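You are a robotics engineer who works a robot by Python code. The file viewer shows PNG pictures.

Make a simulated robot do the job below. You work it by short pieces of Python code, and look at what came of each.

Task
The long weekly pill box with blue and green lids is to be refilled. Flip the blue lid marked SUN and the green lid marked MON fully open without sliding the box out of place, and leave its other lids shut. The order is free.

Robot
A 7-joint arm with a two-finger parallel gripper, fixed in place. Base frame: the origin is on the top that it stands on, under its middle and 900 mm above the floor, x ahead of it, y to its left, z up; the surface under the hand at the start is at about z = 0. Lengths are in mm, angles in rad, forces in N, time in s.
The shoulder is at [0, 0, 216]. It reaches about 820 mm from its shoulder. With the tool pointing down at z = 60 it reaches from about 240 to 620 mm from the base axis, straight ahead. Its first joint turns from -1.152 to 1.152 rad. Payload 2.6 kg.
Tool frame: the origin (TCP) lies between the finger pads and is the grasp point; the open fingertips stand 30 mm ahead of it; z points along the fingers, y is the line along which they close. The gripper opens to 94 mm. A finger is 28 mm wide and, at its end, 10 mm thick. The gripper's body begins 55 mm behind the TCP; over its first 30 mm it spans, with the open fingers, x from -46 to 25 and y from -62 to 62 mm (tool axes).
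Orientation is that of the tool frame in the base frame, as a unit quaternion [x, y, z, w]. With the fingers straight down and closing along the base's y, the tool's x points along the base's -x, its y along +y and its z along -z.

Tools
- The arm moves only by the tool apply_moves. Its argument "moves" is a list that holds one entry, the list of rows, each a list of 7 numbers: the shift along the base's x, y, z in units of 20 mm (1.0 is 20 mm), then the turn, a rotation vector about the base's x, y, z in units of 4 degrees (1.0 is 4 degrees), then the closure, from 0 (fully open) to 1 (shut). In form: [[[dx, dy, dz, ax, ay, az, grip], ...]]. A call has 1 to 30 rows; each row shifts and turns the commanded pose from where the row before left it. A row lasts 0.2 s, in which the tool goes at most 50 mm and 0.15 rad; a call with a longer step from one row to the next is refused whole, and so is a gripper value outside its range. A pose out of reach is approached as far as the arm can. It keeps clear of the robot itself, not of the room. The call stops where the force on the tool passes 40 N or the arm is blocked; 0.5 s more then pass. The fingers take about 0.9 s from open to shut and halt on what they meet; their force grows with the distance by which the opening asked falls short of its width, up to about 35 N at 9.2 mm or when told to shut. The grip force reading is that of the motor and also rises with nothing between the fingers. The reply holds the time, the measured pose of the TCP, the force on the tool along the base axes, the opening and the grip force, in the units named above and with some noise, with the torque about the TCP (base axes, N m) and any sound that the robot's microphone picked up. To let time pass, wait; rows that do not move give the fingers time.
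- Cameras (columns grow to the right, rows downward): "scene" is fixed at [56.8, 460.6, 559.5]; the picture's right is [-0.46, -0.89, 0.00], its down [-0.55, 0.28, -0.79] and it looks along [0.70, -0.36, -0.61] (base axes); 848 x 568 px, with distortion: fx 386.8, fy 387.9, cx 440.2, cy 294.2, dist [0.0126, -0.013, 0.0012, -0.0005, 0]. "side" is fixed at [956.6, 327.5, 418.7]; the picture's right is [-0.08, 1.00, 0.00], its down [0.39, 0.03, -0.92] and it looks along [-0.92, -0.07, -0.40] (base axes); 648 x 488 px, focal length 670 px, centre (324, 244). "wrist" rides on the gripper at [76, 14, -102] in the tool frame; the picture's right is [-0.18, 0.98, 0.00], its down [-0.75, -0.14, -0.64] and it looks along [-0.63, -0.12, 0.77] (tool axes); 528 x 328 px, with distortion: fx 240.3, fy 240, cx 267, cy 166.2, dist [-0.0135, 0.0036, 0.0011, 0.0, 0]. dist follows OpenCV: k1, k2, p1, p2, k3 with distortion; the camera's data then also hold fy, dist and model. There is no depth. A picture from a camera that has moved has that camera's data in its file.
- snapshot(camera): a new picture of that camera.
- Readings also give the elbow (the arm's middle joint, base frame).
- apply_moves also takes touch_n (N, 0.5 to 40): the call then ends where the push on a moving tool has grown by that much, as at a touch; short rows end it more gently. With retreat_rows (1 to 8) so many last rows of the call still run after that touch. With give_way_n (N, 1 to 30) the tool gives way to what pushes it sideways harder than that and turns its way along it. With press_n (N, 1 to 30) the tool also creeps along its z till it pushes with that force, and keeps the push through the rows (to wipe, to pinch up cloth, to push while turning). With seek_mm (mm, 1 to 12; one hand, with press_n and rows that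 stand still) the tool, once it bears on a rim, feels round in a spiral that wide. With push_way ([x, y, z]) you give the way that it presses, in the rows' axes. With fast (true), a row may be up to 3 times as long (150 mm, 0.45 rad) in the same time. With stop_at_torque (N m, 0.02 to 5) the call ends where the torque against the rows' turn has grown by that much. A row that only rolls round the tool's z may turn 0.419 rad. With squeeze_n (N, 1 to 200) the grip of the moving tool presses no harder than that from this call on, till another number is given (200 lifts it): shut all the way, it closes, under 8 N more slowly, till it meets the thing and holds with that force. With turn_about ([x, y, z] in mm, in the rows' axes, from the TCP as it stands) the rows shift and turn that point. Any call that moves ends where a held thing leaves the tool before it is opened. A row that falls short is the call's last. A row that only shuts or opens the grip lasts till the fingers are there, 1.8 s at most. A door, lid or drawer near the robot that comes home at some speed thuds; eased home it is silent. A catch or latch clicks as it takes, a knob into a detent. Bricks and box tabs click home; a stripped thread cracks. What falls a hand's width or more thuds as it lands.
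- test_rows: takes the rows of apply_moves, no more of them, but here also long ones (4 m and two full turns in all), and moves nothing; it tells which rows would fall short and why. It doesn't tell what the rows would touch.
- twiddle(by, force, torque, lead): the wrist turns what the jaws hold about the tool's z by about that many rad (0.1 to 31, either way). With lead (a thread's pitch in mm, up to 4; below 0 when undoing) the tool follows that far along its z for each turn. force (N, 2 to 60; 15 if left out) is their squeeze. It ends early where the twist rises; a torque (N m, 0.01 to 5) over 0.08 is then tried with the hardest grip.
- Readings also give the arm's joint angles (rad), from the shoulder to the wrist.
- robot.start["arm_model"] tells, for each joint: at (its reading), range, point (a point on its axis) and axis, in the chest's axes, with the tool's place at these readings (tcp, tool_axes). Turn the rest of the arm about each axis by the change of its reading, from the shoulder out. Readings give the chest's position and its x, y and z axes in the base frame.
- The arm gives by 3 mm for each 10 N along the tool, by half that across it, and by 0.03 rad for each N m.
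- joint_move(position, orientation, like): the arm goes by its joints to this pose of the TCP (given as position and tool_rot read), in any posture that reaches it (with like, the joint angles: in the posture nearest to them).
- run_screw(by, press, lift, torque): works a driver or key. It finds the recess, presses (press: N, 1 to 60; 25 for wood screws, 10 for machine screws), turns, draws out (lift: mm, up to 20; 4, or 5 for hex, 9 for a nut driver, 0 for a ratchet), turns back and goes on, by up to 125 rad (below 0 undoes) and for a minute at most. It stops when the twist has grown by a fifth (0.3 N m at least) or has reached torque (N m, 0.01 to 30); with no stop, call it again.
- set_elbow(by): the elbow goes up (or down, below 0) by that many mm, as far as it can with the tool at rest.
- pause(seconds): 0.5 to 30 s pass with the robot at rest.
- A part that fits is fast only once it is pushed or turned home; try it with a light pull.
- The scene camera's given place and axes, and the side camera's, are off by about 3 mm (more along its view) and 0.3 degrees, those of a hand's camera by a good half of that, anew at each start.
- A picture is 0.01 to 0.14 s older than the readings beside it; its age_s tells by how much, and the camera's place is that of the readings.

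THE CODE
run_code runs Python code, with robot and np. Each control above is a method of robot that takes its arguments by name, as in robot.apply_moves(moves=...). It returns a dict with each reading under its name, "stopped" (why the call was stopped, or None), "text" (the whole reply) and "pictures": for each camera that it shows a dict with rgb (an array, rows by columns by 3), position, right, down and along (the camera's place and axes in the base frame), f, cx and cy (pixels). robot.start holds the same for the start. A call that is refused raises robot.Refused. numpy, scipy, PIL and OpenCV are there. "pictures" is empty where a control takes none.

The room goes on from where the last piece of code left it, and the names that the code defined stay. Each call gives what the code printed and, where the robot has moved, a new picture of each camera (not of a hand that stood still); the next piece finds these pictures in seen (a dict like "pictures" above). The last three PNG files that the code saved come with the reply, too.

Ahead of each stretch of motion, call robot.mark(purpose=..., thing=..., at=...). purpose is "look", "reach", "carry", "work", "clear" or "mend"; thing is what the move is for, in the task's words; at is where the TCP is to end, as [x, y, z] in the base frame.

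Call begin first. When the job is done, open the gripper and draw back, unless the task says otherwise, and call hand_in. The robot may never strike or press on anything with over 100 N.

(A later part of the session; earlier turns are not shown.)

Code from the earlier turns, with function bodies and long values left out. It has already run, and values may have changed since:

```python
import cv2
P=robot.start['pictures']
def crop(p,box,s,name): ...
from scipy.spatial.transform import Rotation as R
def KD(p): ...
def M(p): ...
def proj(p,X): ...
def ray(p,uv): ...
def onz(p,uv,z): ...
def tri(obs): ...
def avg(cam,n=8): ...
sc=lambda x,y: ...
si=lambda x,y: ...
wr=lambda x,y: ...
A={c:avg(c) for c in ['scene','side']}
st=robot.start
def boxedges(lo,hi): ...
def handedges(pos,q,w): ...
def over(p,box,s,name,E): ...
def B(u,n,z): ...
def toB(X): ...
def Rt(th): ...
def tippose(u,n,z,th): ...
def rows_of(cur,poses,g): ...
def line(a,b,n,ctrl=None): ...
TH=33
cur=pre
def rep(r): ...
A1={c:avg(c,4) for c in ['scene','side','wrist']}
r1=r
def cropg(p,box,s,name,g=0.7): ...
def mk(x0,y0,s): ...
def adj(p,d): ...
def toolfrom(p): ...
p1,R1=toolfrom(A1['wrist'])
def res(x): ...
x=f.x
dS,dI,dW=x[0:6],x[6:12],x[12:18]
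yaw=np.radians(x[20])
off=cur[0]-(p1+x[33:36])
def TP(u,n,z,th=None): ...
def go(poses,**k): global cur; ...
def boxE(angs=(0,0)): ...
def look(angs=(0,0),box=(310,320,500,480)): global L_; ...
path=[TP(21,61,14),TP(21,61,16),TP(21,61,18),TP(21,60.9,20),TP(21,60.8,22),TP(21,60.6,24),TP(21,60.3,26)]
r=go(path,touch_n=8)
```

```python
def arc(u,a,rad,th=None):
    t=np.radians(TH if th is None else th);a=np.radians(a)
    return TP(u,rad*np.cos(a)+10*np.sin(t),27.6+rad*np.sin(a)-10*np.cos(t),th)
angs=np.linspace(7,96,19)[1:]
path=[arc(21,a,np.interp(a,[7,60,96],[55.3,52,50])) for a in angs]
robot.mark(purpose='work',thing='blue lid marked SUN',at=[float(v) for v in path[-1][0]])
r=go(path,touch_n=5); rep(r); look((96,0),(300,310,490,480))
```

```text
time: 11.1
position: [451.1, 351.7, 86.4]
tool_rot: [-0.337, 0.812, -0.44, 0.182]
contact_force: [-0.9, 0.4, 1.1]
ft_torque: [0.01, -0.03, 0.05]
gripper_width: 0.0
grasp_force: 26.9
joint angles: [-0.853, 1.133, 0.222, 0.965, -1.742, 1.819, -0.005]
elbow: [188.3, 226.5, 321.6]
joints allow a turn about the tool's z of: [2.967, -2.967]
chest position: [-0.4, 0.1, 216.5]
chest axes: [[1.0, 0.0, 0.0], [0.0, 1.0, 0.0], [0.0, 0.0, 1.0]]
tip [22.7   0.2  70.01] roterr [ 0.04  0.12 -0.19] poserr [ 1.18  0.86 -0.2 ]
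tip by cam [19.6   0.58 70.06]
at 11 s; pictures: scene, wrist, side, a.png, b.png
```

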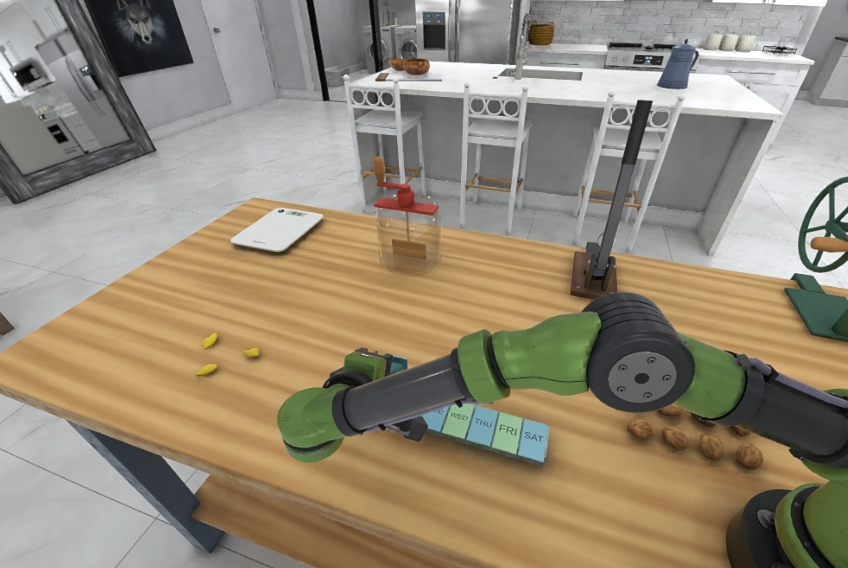

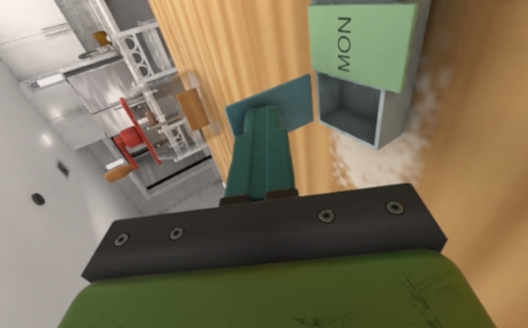

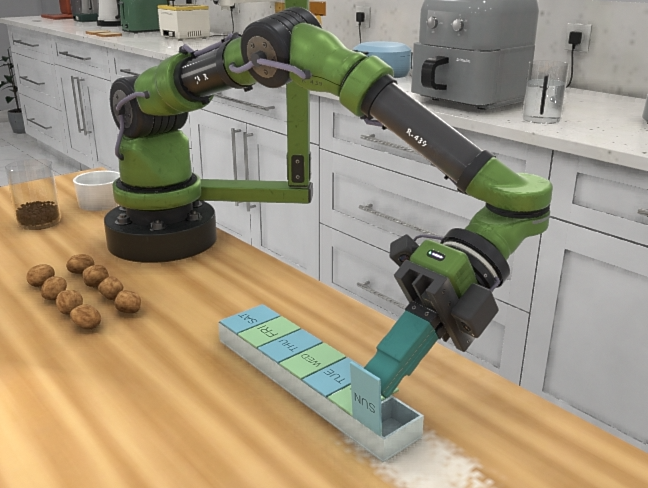

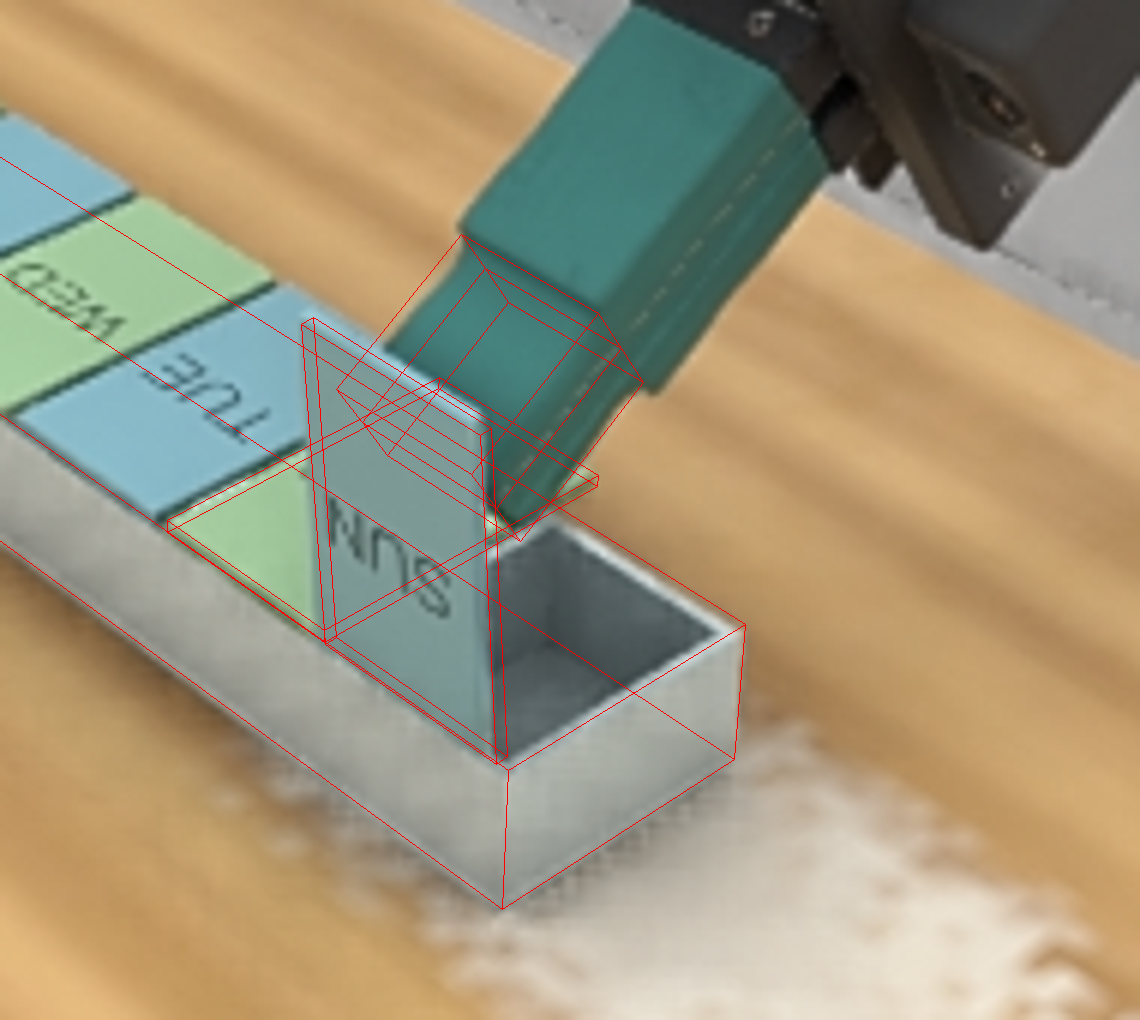

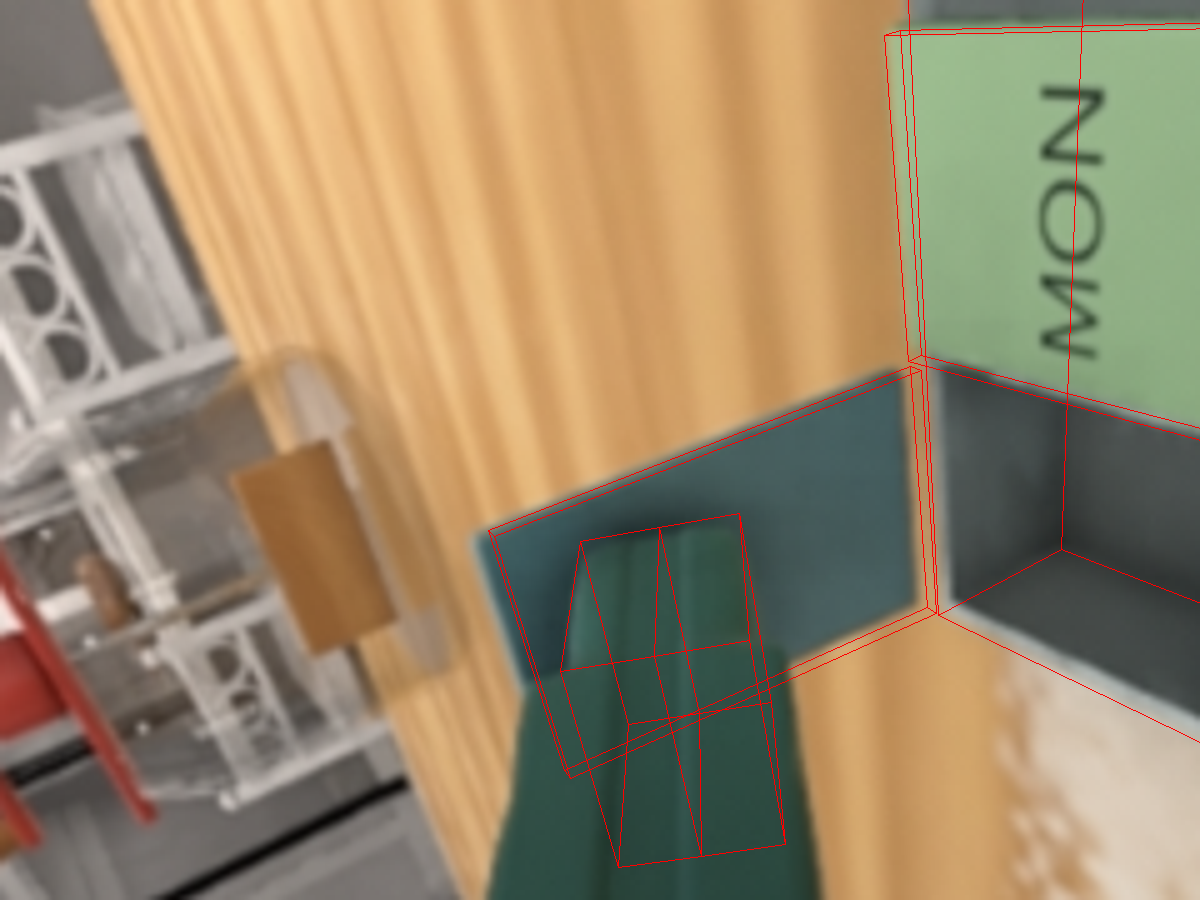

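```python
def gray(p): return cv2.GaussianBlur(cv2.cvtColor(np.asarray(p['rgb'],np.float32),cv2.COLOR_RGB2GRAY),(0,0),0.8)
def blue(p): 
    a=np.asarray(p['rgb'],np.float32); return cv2.GaussianBlur(a[...,2],(0,0),0.8)
def shift(ref,p,box):
    x0,y0,x1,y1=box
    W=np.array([[1,0,x0],[0,1,y0]],np.float32)
    cc,W=cv2.findTransformECC(np.ascontiguousarray(blue(ref)[y0:y1,x0:x1]),blue(p),W,cv2.MOTION_TRANSLATION,(3,60,1e-5),None,1)
    return np.array([W[0,2]-x0,W[1,2]-y0])
ref=L_['side']
regs=[(405,412,432,448),(215,300,300,360)]
print('since start',shift(A['side'],ref,regs[1]),shift(A['side'],ref,(365,442,420,468)))
a_=96
robot.mark(purpose='work',thing='blue lid marked SUN',at=[float(v) for v in arc(21,120,50)[0]])
while a_<120:
    a_+=3
    ps=[arc(21,a_,50)]
    r=robot.apply_moves(moves=[rows_of(cur,ps,1)],touch_n=2.5); cur=ps[-1]
    p=avg('side',2); s=[shift(ref,p,b) for b in regs]
    print(a_,r['stopped'],r['contact_force'],r['ft_torque'],s,r.get('sound'))
    if r['stopped'] or max(np.linalg.norm(v) for v in s)>0.3: break
print(r['text']); look((a_,0),(300,310,490,480))
```

```text
since start [-0.18  0.04] [-0.1   0.51]
99 None [-0.3, -0.7, 0.2] [-0.04, -0.02, -0.01] [array([-0.02,  0.  ], dtype=float32), array([0.01, 0.  ], dtype=float32)] None
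102 None [-0.3, -0.2, 0.3] [0.01, 0.0, 0.01] [array([-0.01, -0.  ], dtype=float32), array([ 0.01, -0.  ], dtype=float32)] None
105 None [0.2, -0.5, 0.2] [0.0, 0.04, -0.02] [array([-0.05,  0.  ], dtype=float32), array([ 0., -0.], dtype=float32)] None
108 None [0.3, -0.4, 0.1] [0.0, -0.03, -0.02] [array([-0.02,  0.04], dtype=float32), array([ 0.01, -0.01], dtype=float32)] None
111 None [-0.7, -0.5, 0.5] [0.02, 0.04, -0.03] [array([-0.04, -0.01], dtype=float32), array([ 0., -0.], dtype=float32)] None
114 None [-0.6, 0.3, 0.8] [0.01, -0.02, -0.04] [array([-0.41, -0.33], dtype=float32), array([-0.27, -0.22], dtype=float32)] None
time: 14.6
position: [459.7, 341.0, 83.9]
tool_rot: [-0.336, 0.813, -0.44, 0.182]
contact_force: [-0.6, 0.3, 0.8]
ft_torque: [0.01, -0.02, -0.04]
gripper_width: 0.0
grasp_force: 26.7
joint angles: [-0.827, 1.131, 0.222, 0.984, -1.74, 1.787, 0.012]
elbow: [191.0, 217.8, 324.2]
joints allow a turn about the tool's z of: [2.967, -2.967]
chest position: [-0.4, 0.1, 216.5]
chest axes: [[1.0, 0.0, 0.0], [0.0, 1.0, 0.0], [0.0, 0.0, 1.0]]
tip by cam [ 19.32 -13.01  66.11]
at 15 s; pictures: scene, wrist, side, a.png, b.png
```

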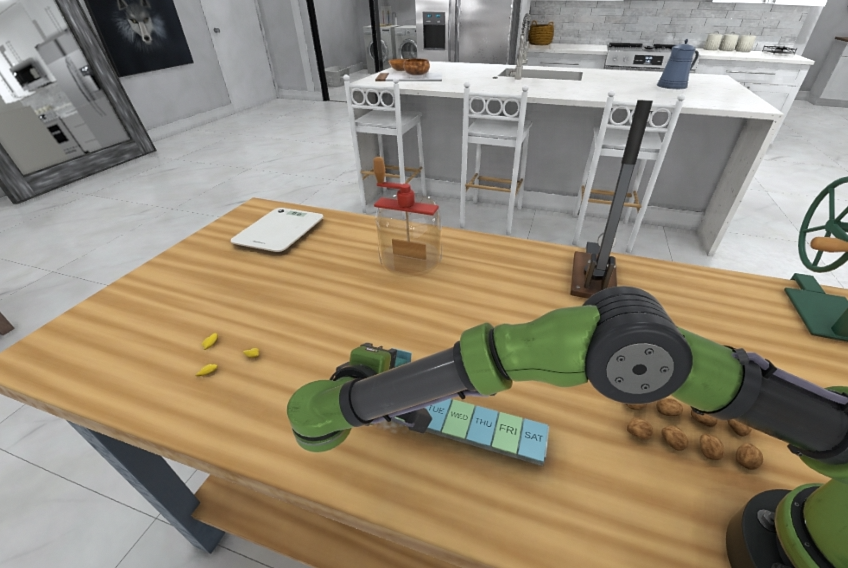

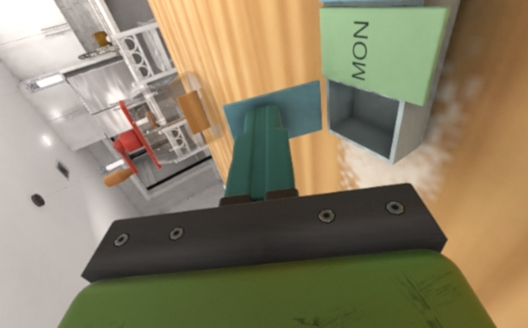

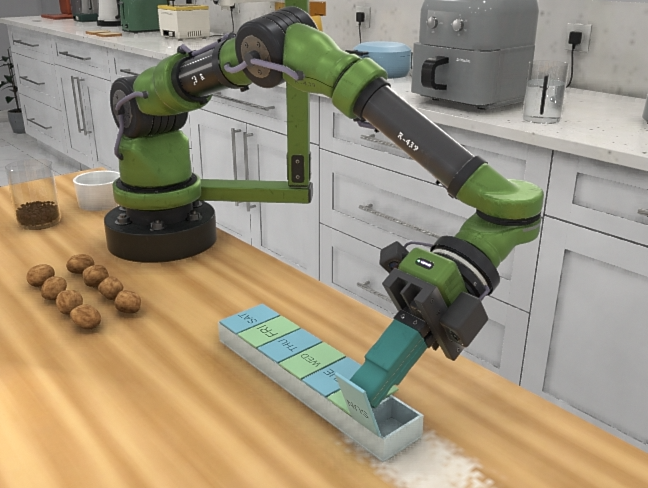

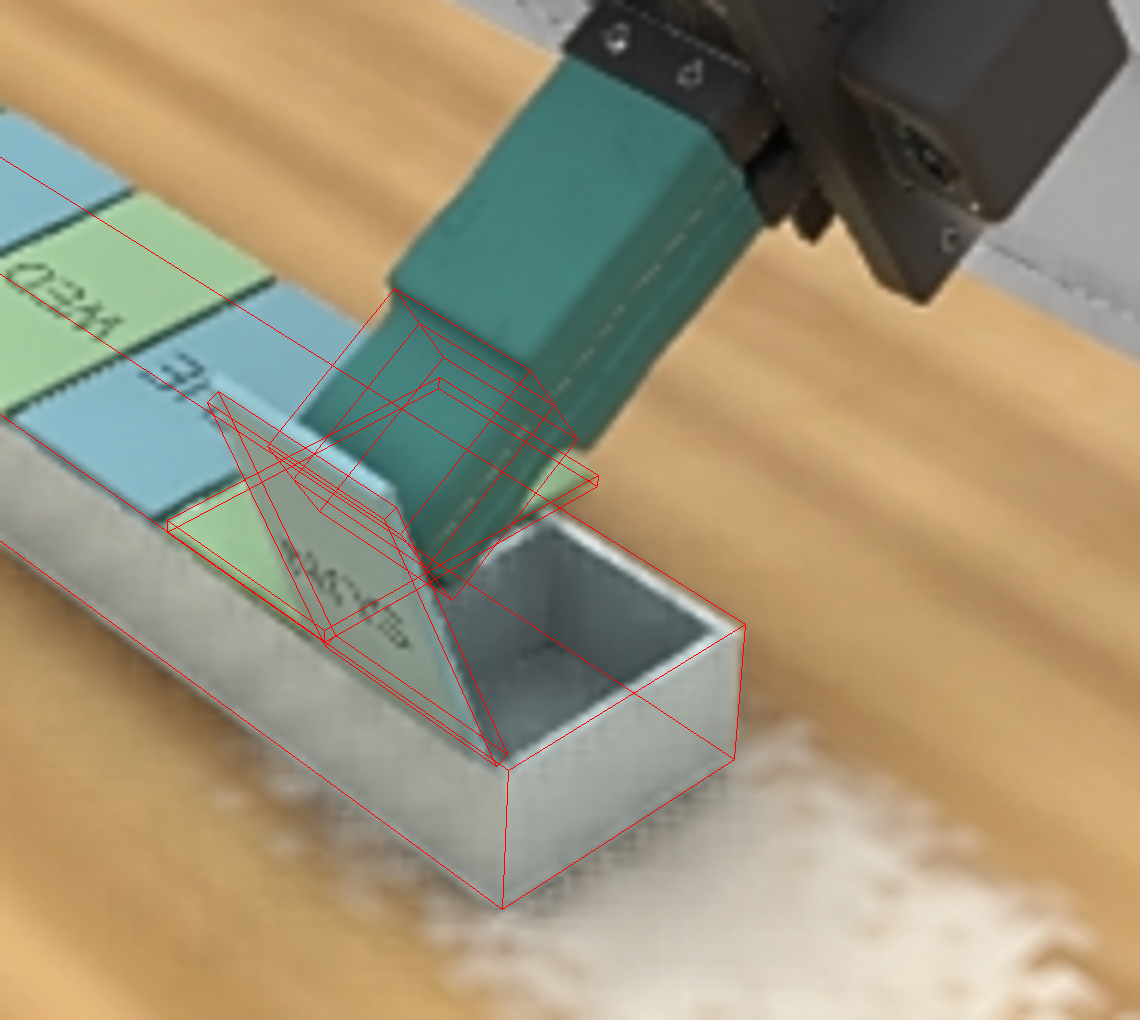

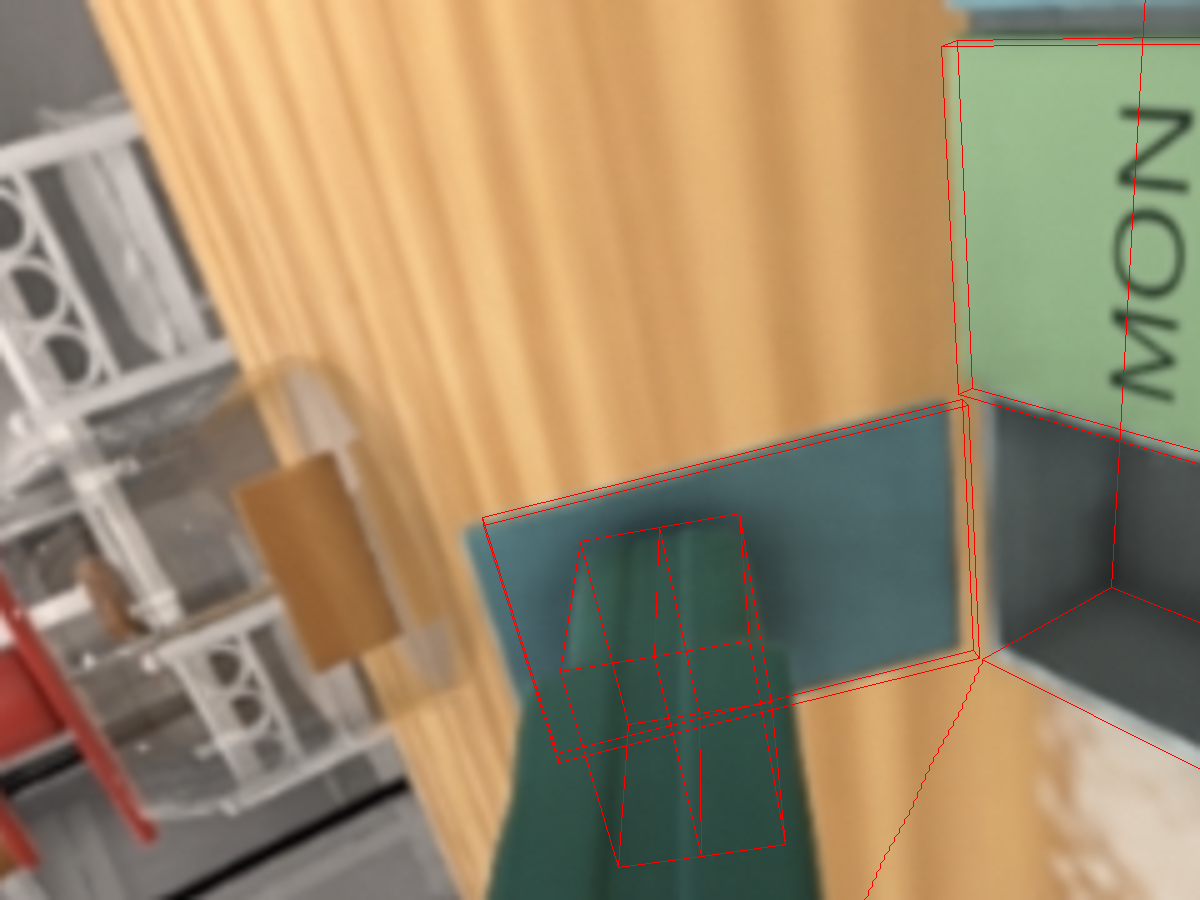

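```python
from scipy.interpolate import PchipInterpolator as PI
way=np.array([[21,-14.9,64.9],[20,-3,68],[6,35,64],[-12,68,50],[-17,77,32],[-17,74,17],[-17,69,13.3]])
t=np.array([0,2,4,6,8,10,11]); f_=PI(t,way)
path=[TP(*f_(k)) for k in range(1,12)]
path2=[TP(-17,64.5,12.6),TP(-17,61.5,12.5)]
robot.mark(purpose='reach',thing='green lid marked MON',at=[float(v) for v in path2[-1][0]])
r=go(path+path2); rep(r); look((111,0),(300,310,490,480))
print([shift(ref,L_['side'],b) for b in regs])
```

```text
time: 17.7
position: [381.1, 366.7, 29.4]
tool_rot: [-0.336, 0.813, -0.44, 0.182]
contact_force: [-0.4, 0.2, -1.1]
ft_torque: [0.02, -0.03, -0.02]
gripper_width: 0.0
grasp_force: 27.5
joint angles: [-0.935, 1.173, 0.267, 1.107, -1.749, 1.84, 0.208]
elbow: [169.9, 239.9, 310.1]
joints allow a turn about the tool's z of: [2.793, -3.142]
chest position: [-0.4, 0.1, 216.5]
chest axes: [[1.0, 0.0, 0.0], [0.0, 1.0, 0.0], [0.0, 0.0, 1.0]]
tip [-15.98  60.48  13.  ] roterr [ 0.12  0.1  -0.33] poserr [ 1.45 -0.3  -0.76]
tip by cam [-18.08  60.66  12.02]
[array([-0.95,  0.27], dtype=float32), array([-0.09,  0.1 ], dtype=float32)]
at 18 s; pictures: scene, wrist, side, a.png, b.png
```

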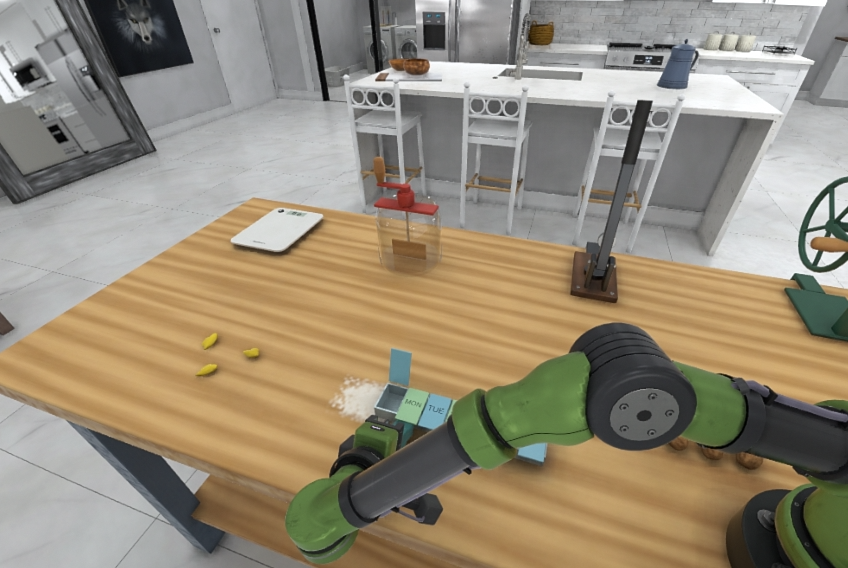

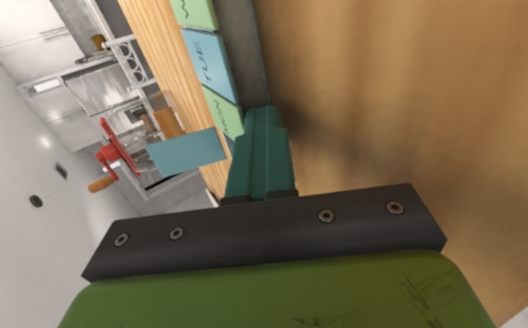

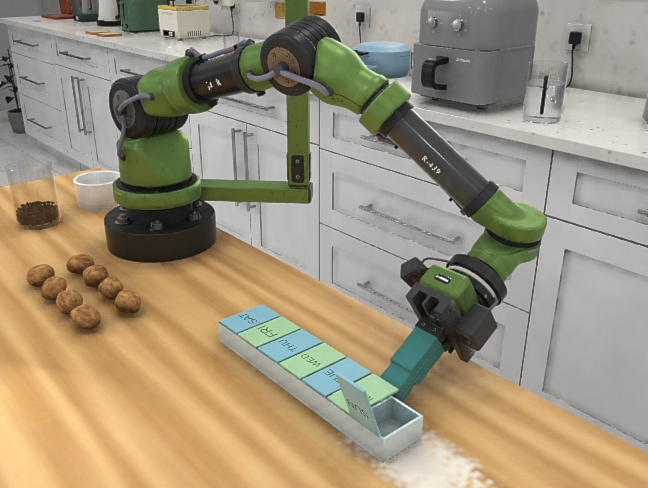

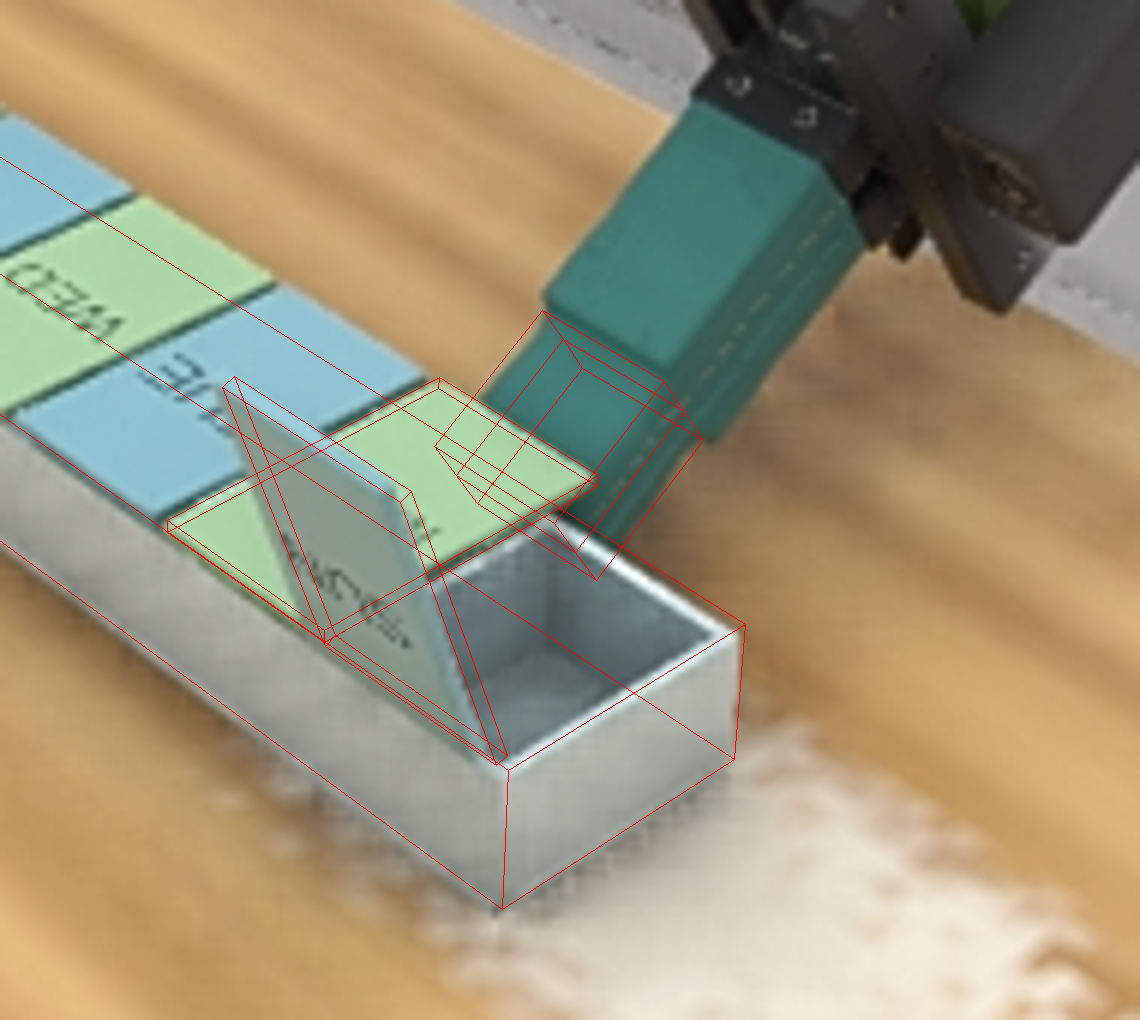

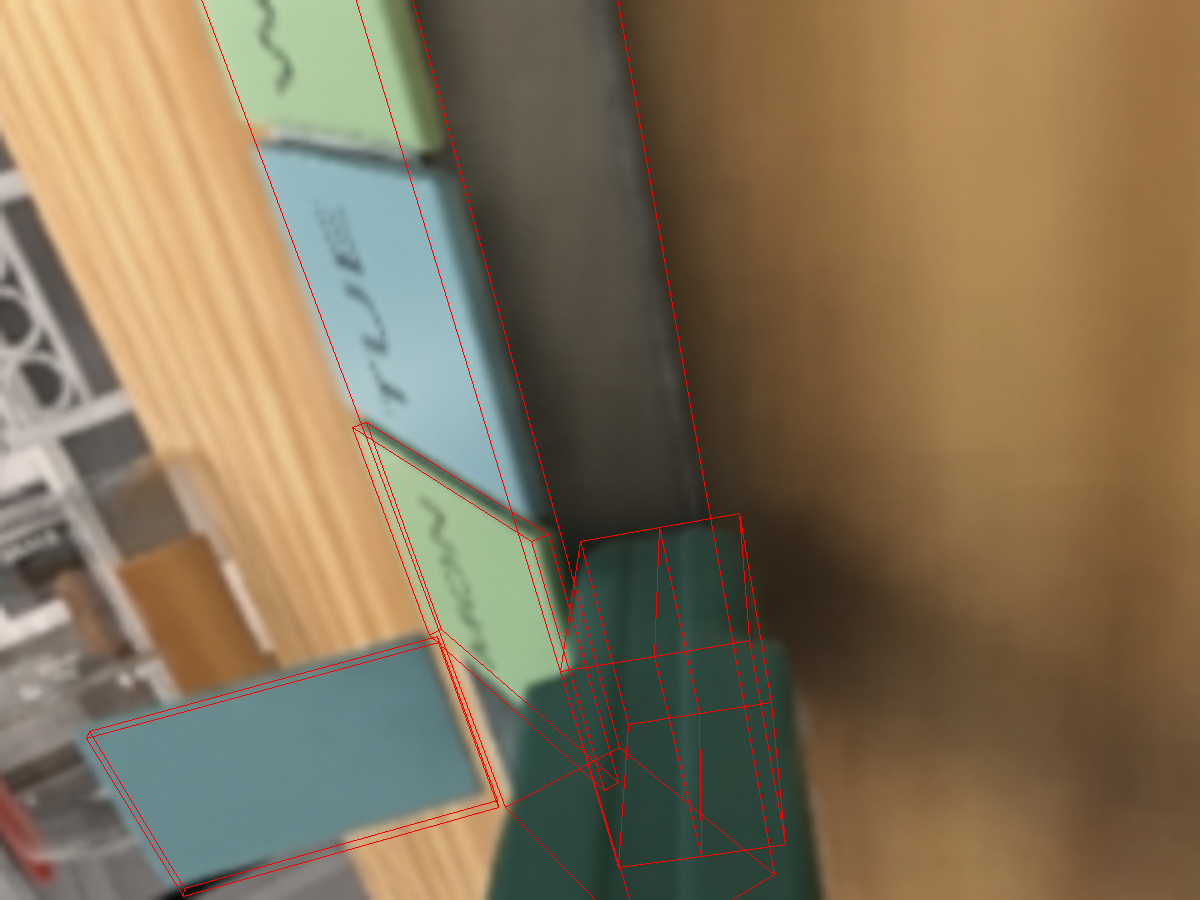

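```python
ref2=L_['side']; u_=-17
lift=[TP(u_,n,z) for n,z in [(61.3,14.3),(61.1,16),(61,18),(60.9,20),(60.8,22),(60.6,24),(60.3,26)]]
angs=list(np.linspace(7,102,20)[1:])+[106,109,111.5,113,114]
path=[arc(u_,a,np.interp(a,[7,60,96],[55.3,52,50])) for a in angs]
robot.mark(purpose='work',thing='green lid marked MON',at=[float(v) for v in path[-1][0]])
r=go(lift,touch_n=8)
s=shift(ref2,avg('side',1),regs[1]); print(s)
if not r['stopped'] and np.linalg.norm(s)<0.8:
    r=go(path,touch_n=4)
rep(r); look((111,111),(280,300,470,470)); print([shift(ref2,L_['side'],b) for b in regs])
```

```text
time: 19.4
position: [381.2, 367.0, 43.5]
tool_rot: [-0.337, 0.812, -0.441, 0.182]
contact_force: [-0.5, -0.7, 0.1]
ft_torque: [-0.02, 0.0, 0.0]
gripper_width: 0.0
grasp_force: 27.1
joint angles: [-0.935, 1.14, 0.262, 1.122, -1.742, 1.848, 0.188]
elbow: [168.7, 239.3, 324.4]
joints allow a turn about the tool's z of: [2.793, -3.142]
chest position: [-0.4, 0.1, 216.5]
chest axes: [[1.0, 0.0, 0.0], [0.0, 1.0, 0.0], [0.0, 0.0, 1.0]]
[-0.05  0.01]
time: 24.5
position: [433.8, 312.5, 83.3]
tool_rot: [-0.337, 0.812, -0.441, 0.182]
contact_force: [-0.4, -0.2, 0.6]
ft_torque: [0.02, -0.04, -0.06]
gripper_width: 0.0
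grasp_force: 27.8
joint angles: [-0.782, 1.009, 0.272, 1.25, -1.758, 1.747, 0.166]
elbow: [191.1, 199.5, 358.8]
joints allow a turn about the tool's z of: [2.793, -3.142]
chest position: [-0.4, 0.1, 216.5]
chest axes: [[1.0, 0.0, 0.0], [0.0, 1.0, 0.0], [0.0, 0.0, 1.0]]
tip [-17.34 -15.14  66.95] roterr [-0.05  0.09 -0.22] poserr [-0.09 -0.72  0.75]
tip by cam [-18.75 -15.17  65.69]
[array([-0.85,  0.79], dtype=float32), array([-0.27,  0.13], dtype=float32)]
at 24 s; pictures: scene, wrist, side, a.png, b.png
```

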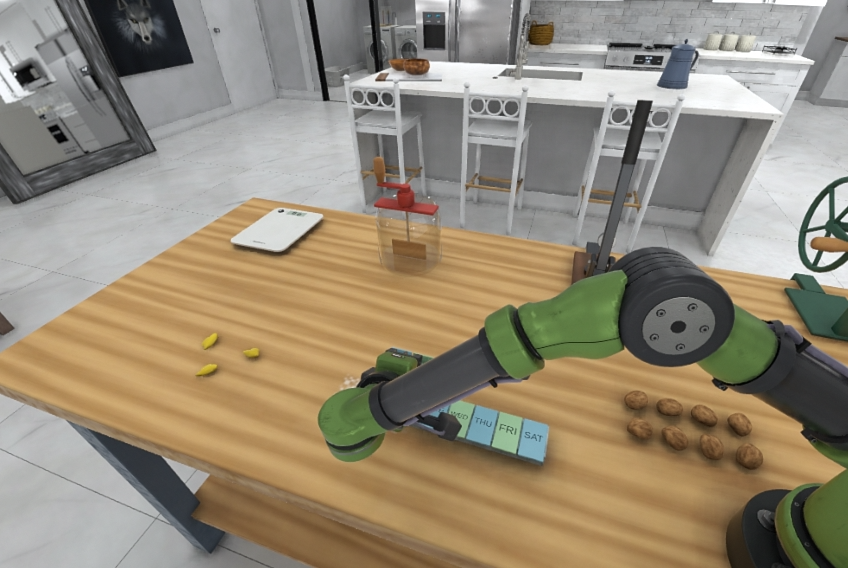

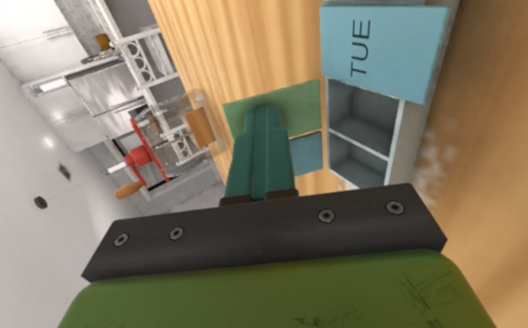

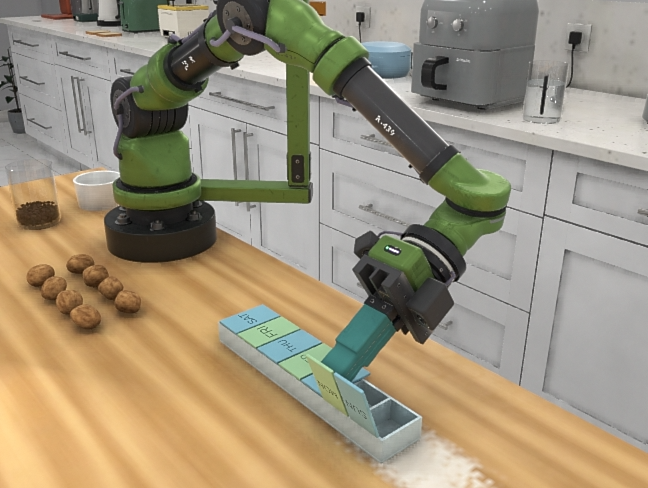

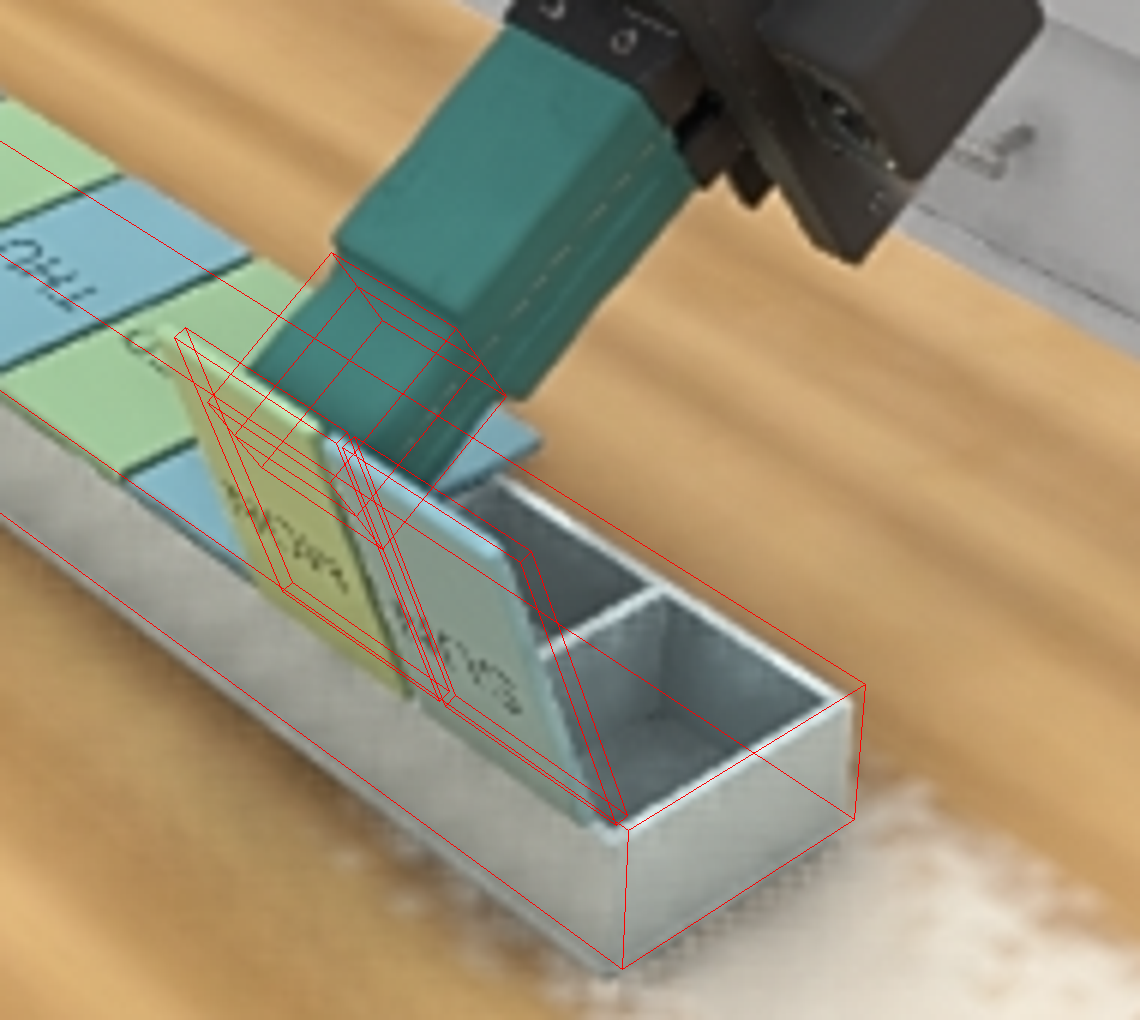

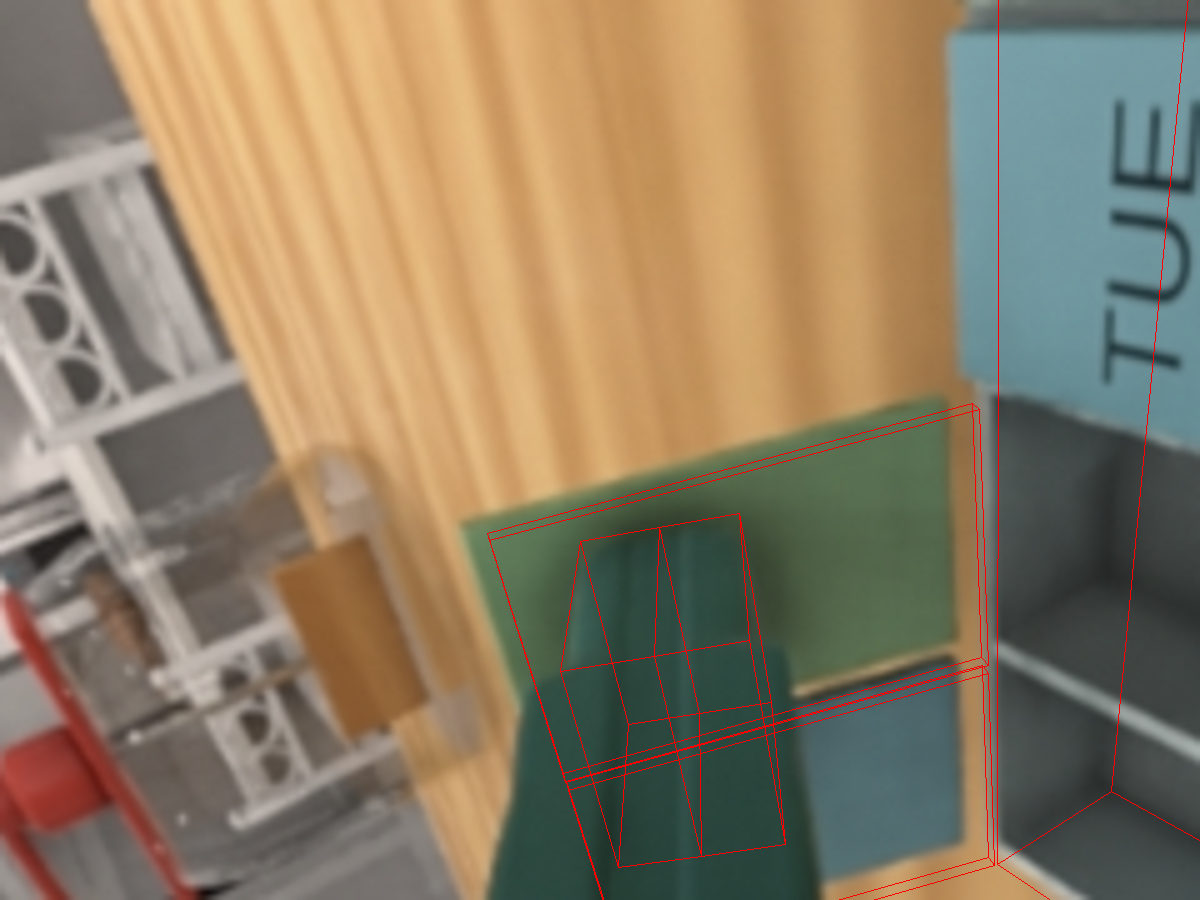

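```python
end=TP(-30,50,190,45)
path=line(cur,end,9,ctrl=TP(-17,30,100)[0])
g=[1,1,1,1,0.7,0.35,0,0,0]
rows=rows_of(cur,path,g)
t=robot.test_rows(moves=[rows]); print(t['text'])
if 'every row' in t['text']:
    robot.mark(purpose='clear',thing='pill box',at=[float(v) for v in end[0]])
    r=robot.apply_moves(moves=[rows]); cur=end; print(r['text'])
F={c:avg(c,4) for c in ['scene','side']}
crop(F['scene'],(350,335,570,480),6,'a.png'); crop(F['side'],(200,290,460,480),5,'b.png')
S,I=adj(F['scene'],dS),adj(F['side'],dI)
over(I,(280,300,470,470),6,'c.png',boxE((110,110)))
```

```text
every row is in reach
time: 26.7
position: [381.8, 344.7, 213.0]
tool_rot: [-0.357, 0.852, -0.354, 0.147]
contact_force: [-0.7, -0.4, 0.1]
ft_torque: [-0.03, 0.0, 0.01]
gripper_width: 93.8
grasp_force: 0.1
joint angles: [-0.805, 0.745, 0.358, 1.189, -1.606, 1.936, -0.15]
elbow: [153.4, 174.2, 425.0]
joints allow a turn about the tool's z of: [3.142, -2.793]
chest position: [-0.4, 0.1, 216.5]
chest axes: [[1.0, 0.0, 0.0], [0.0, 1.0, 0.0], [0.0, 0.0, 1.0]]
at 27 s; pictures: scene, wrist, side, a.png, b.png, c.png
```

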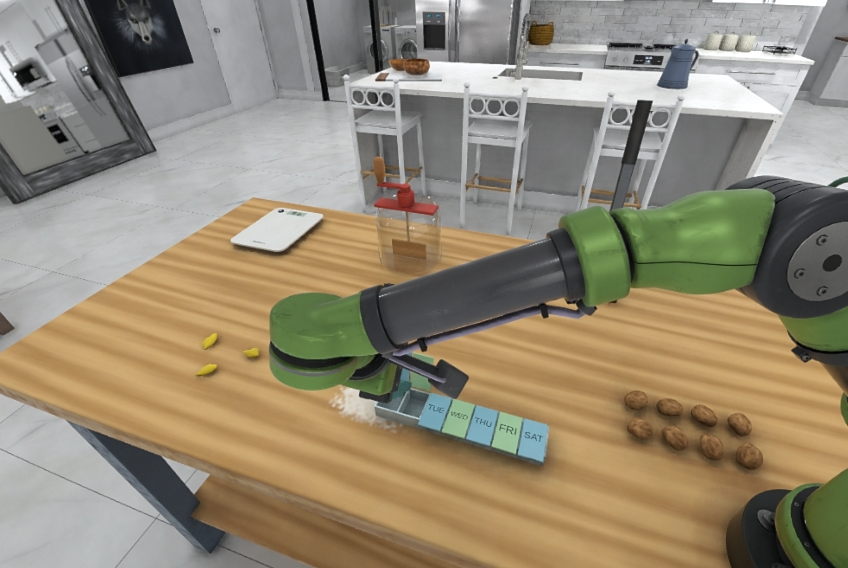

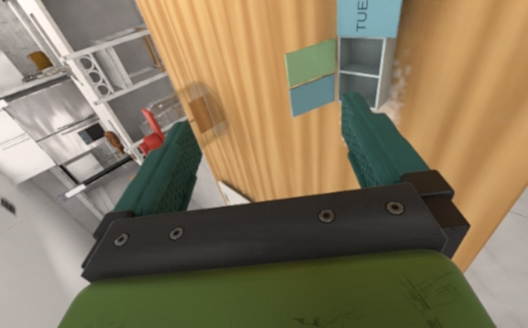

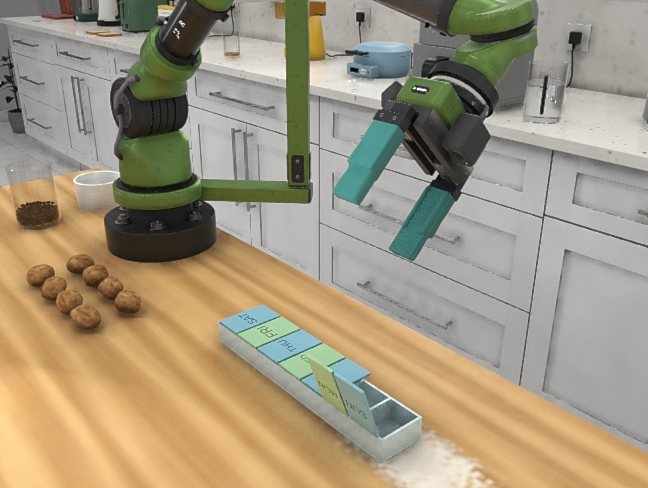

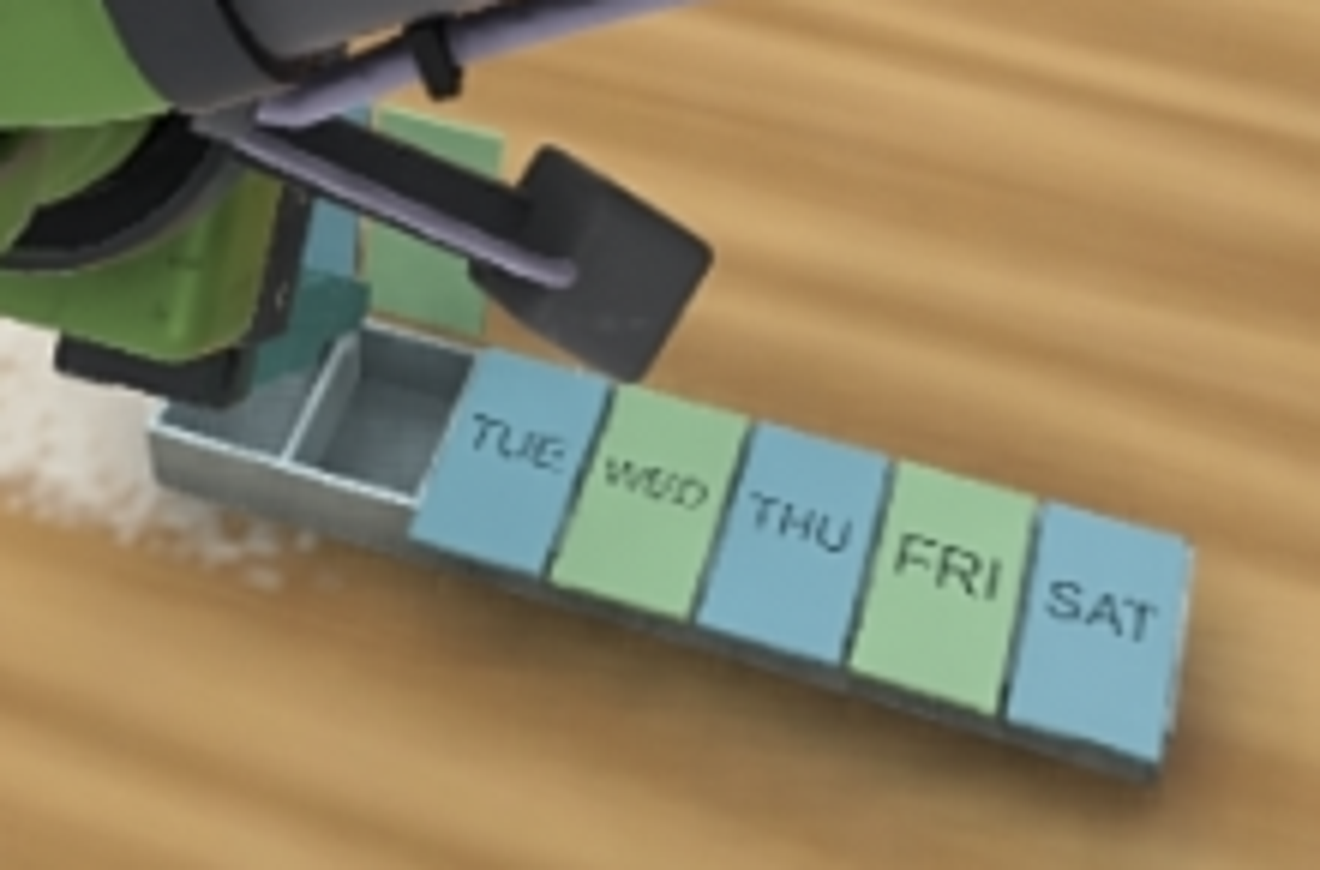

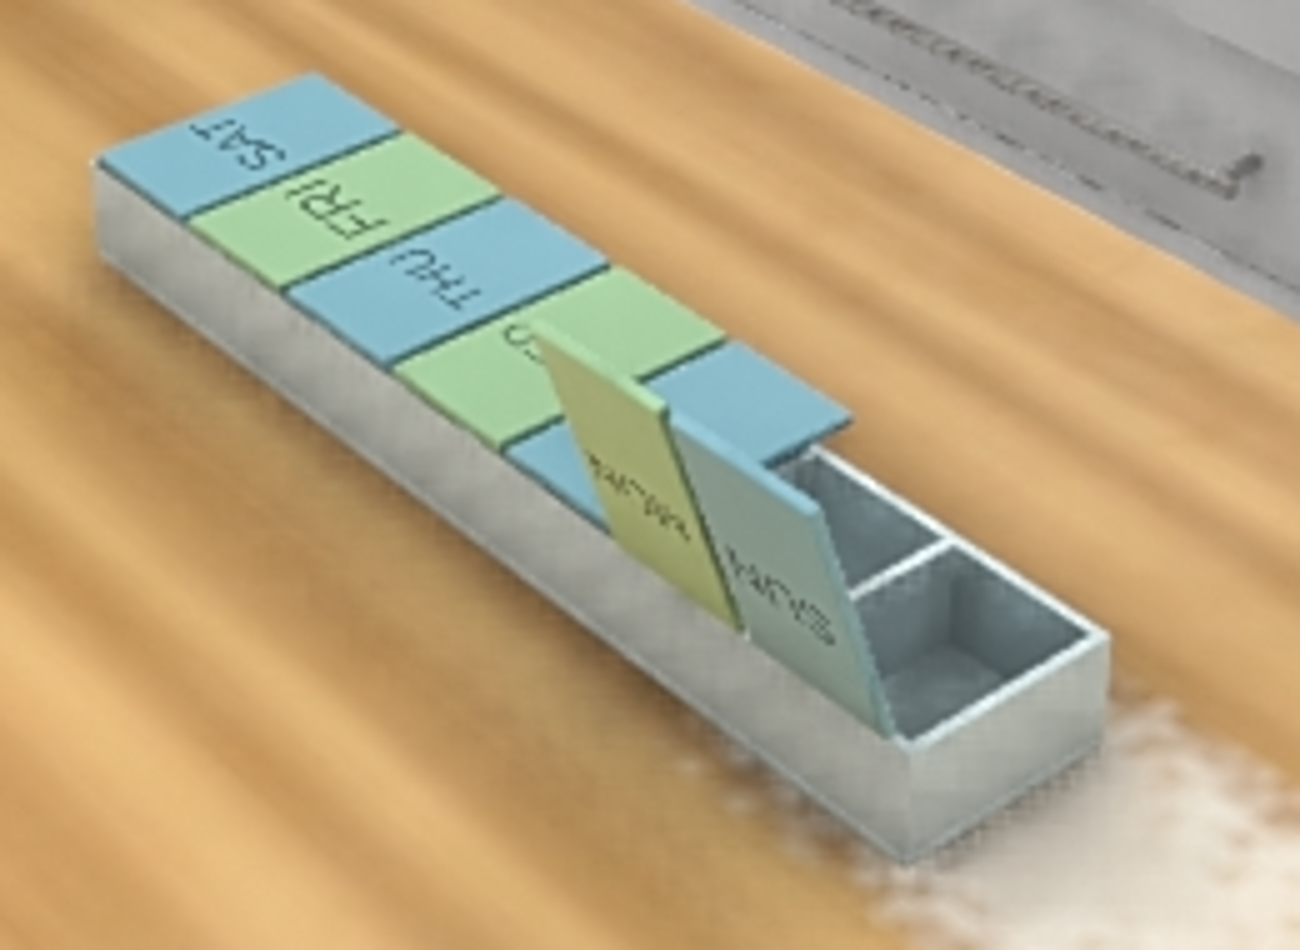

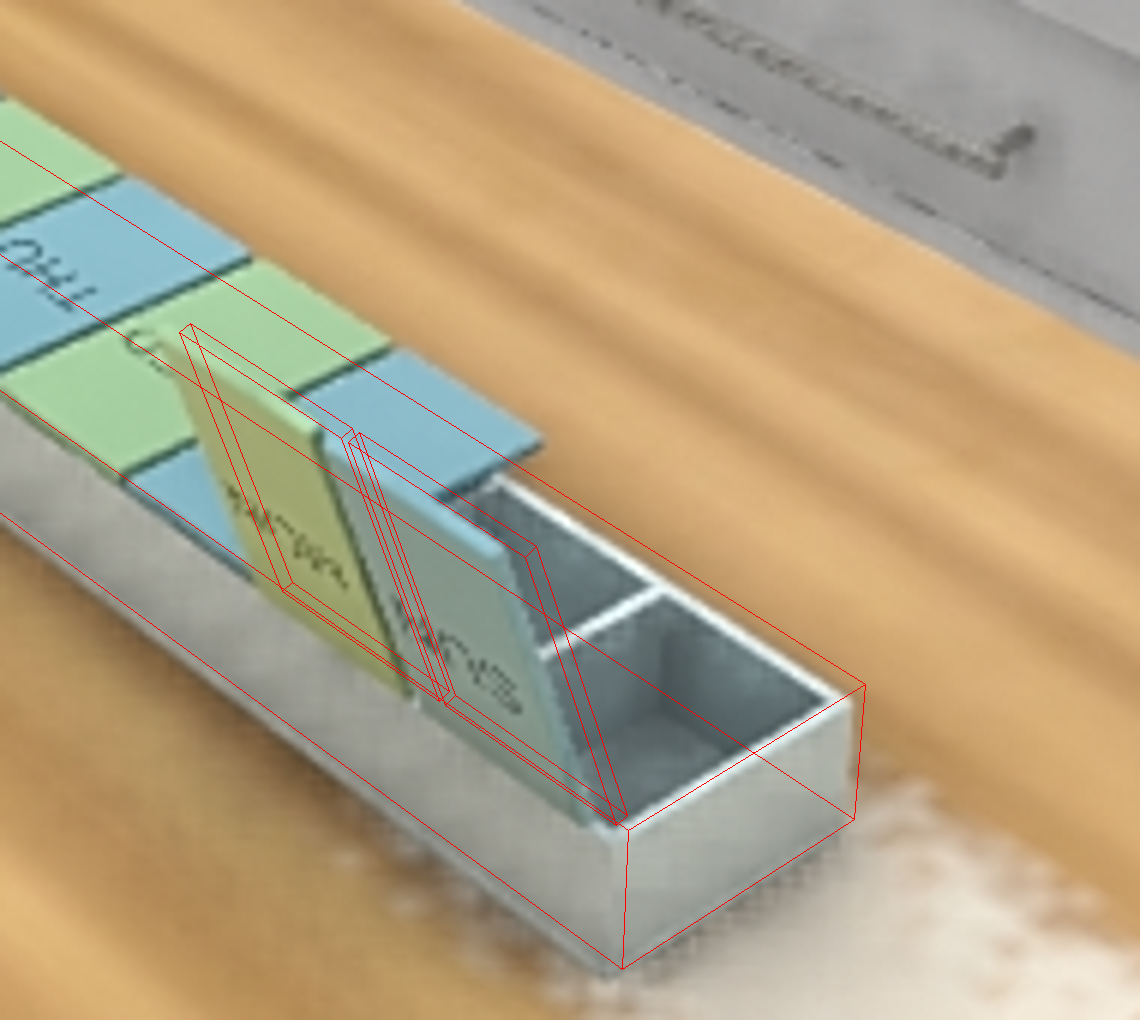

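Request:
hand_in()

```text
Handed in.
```

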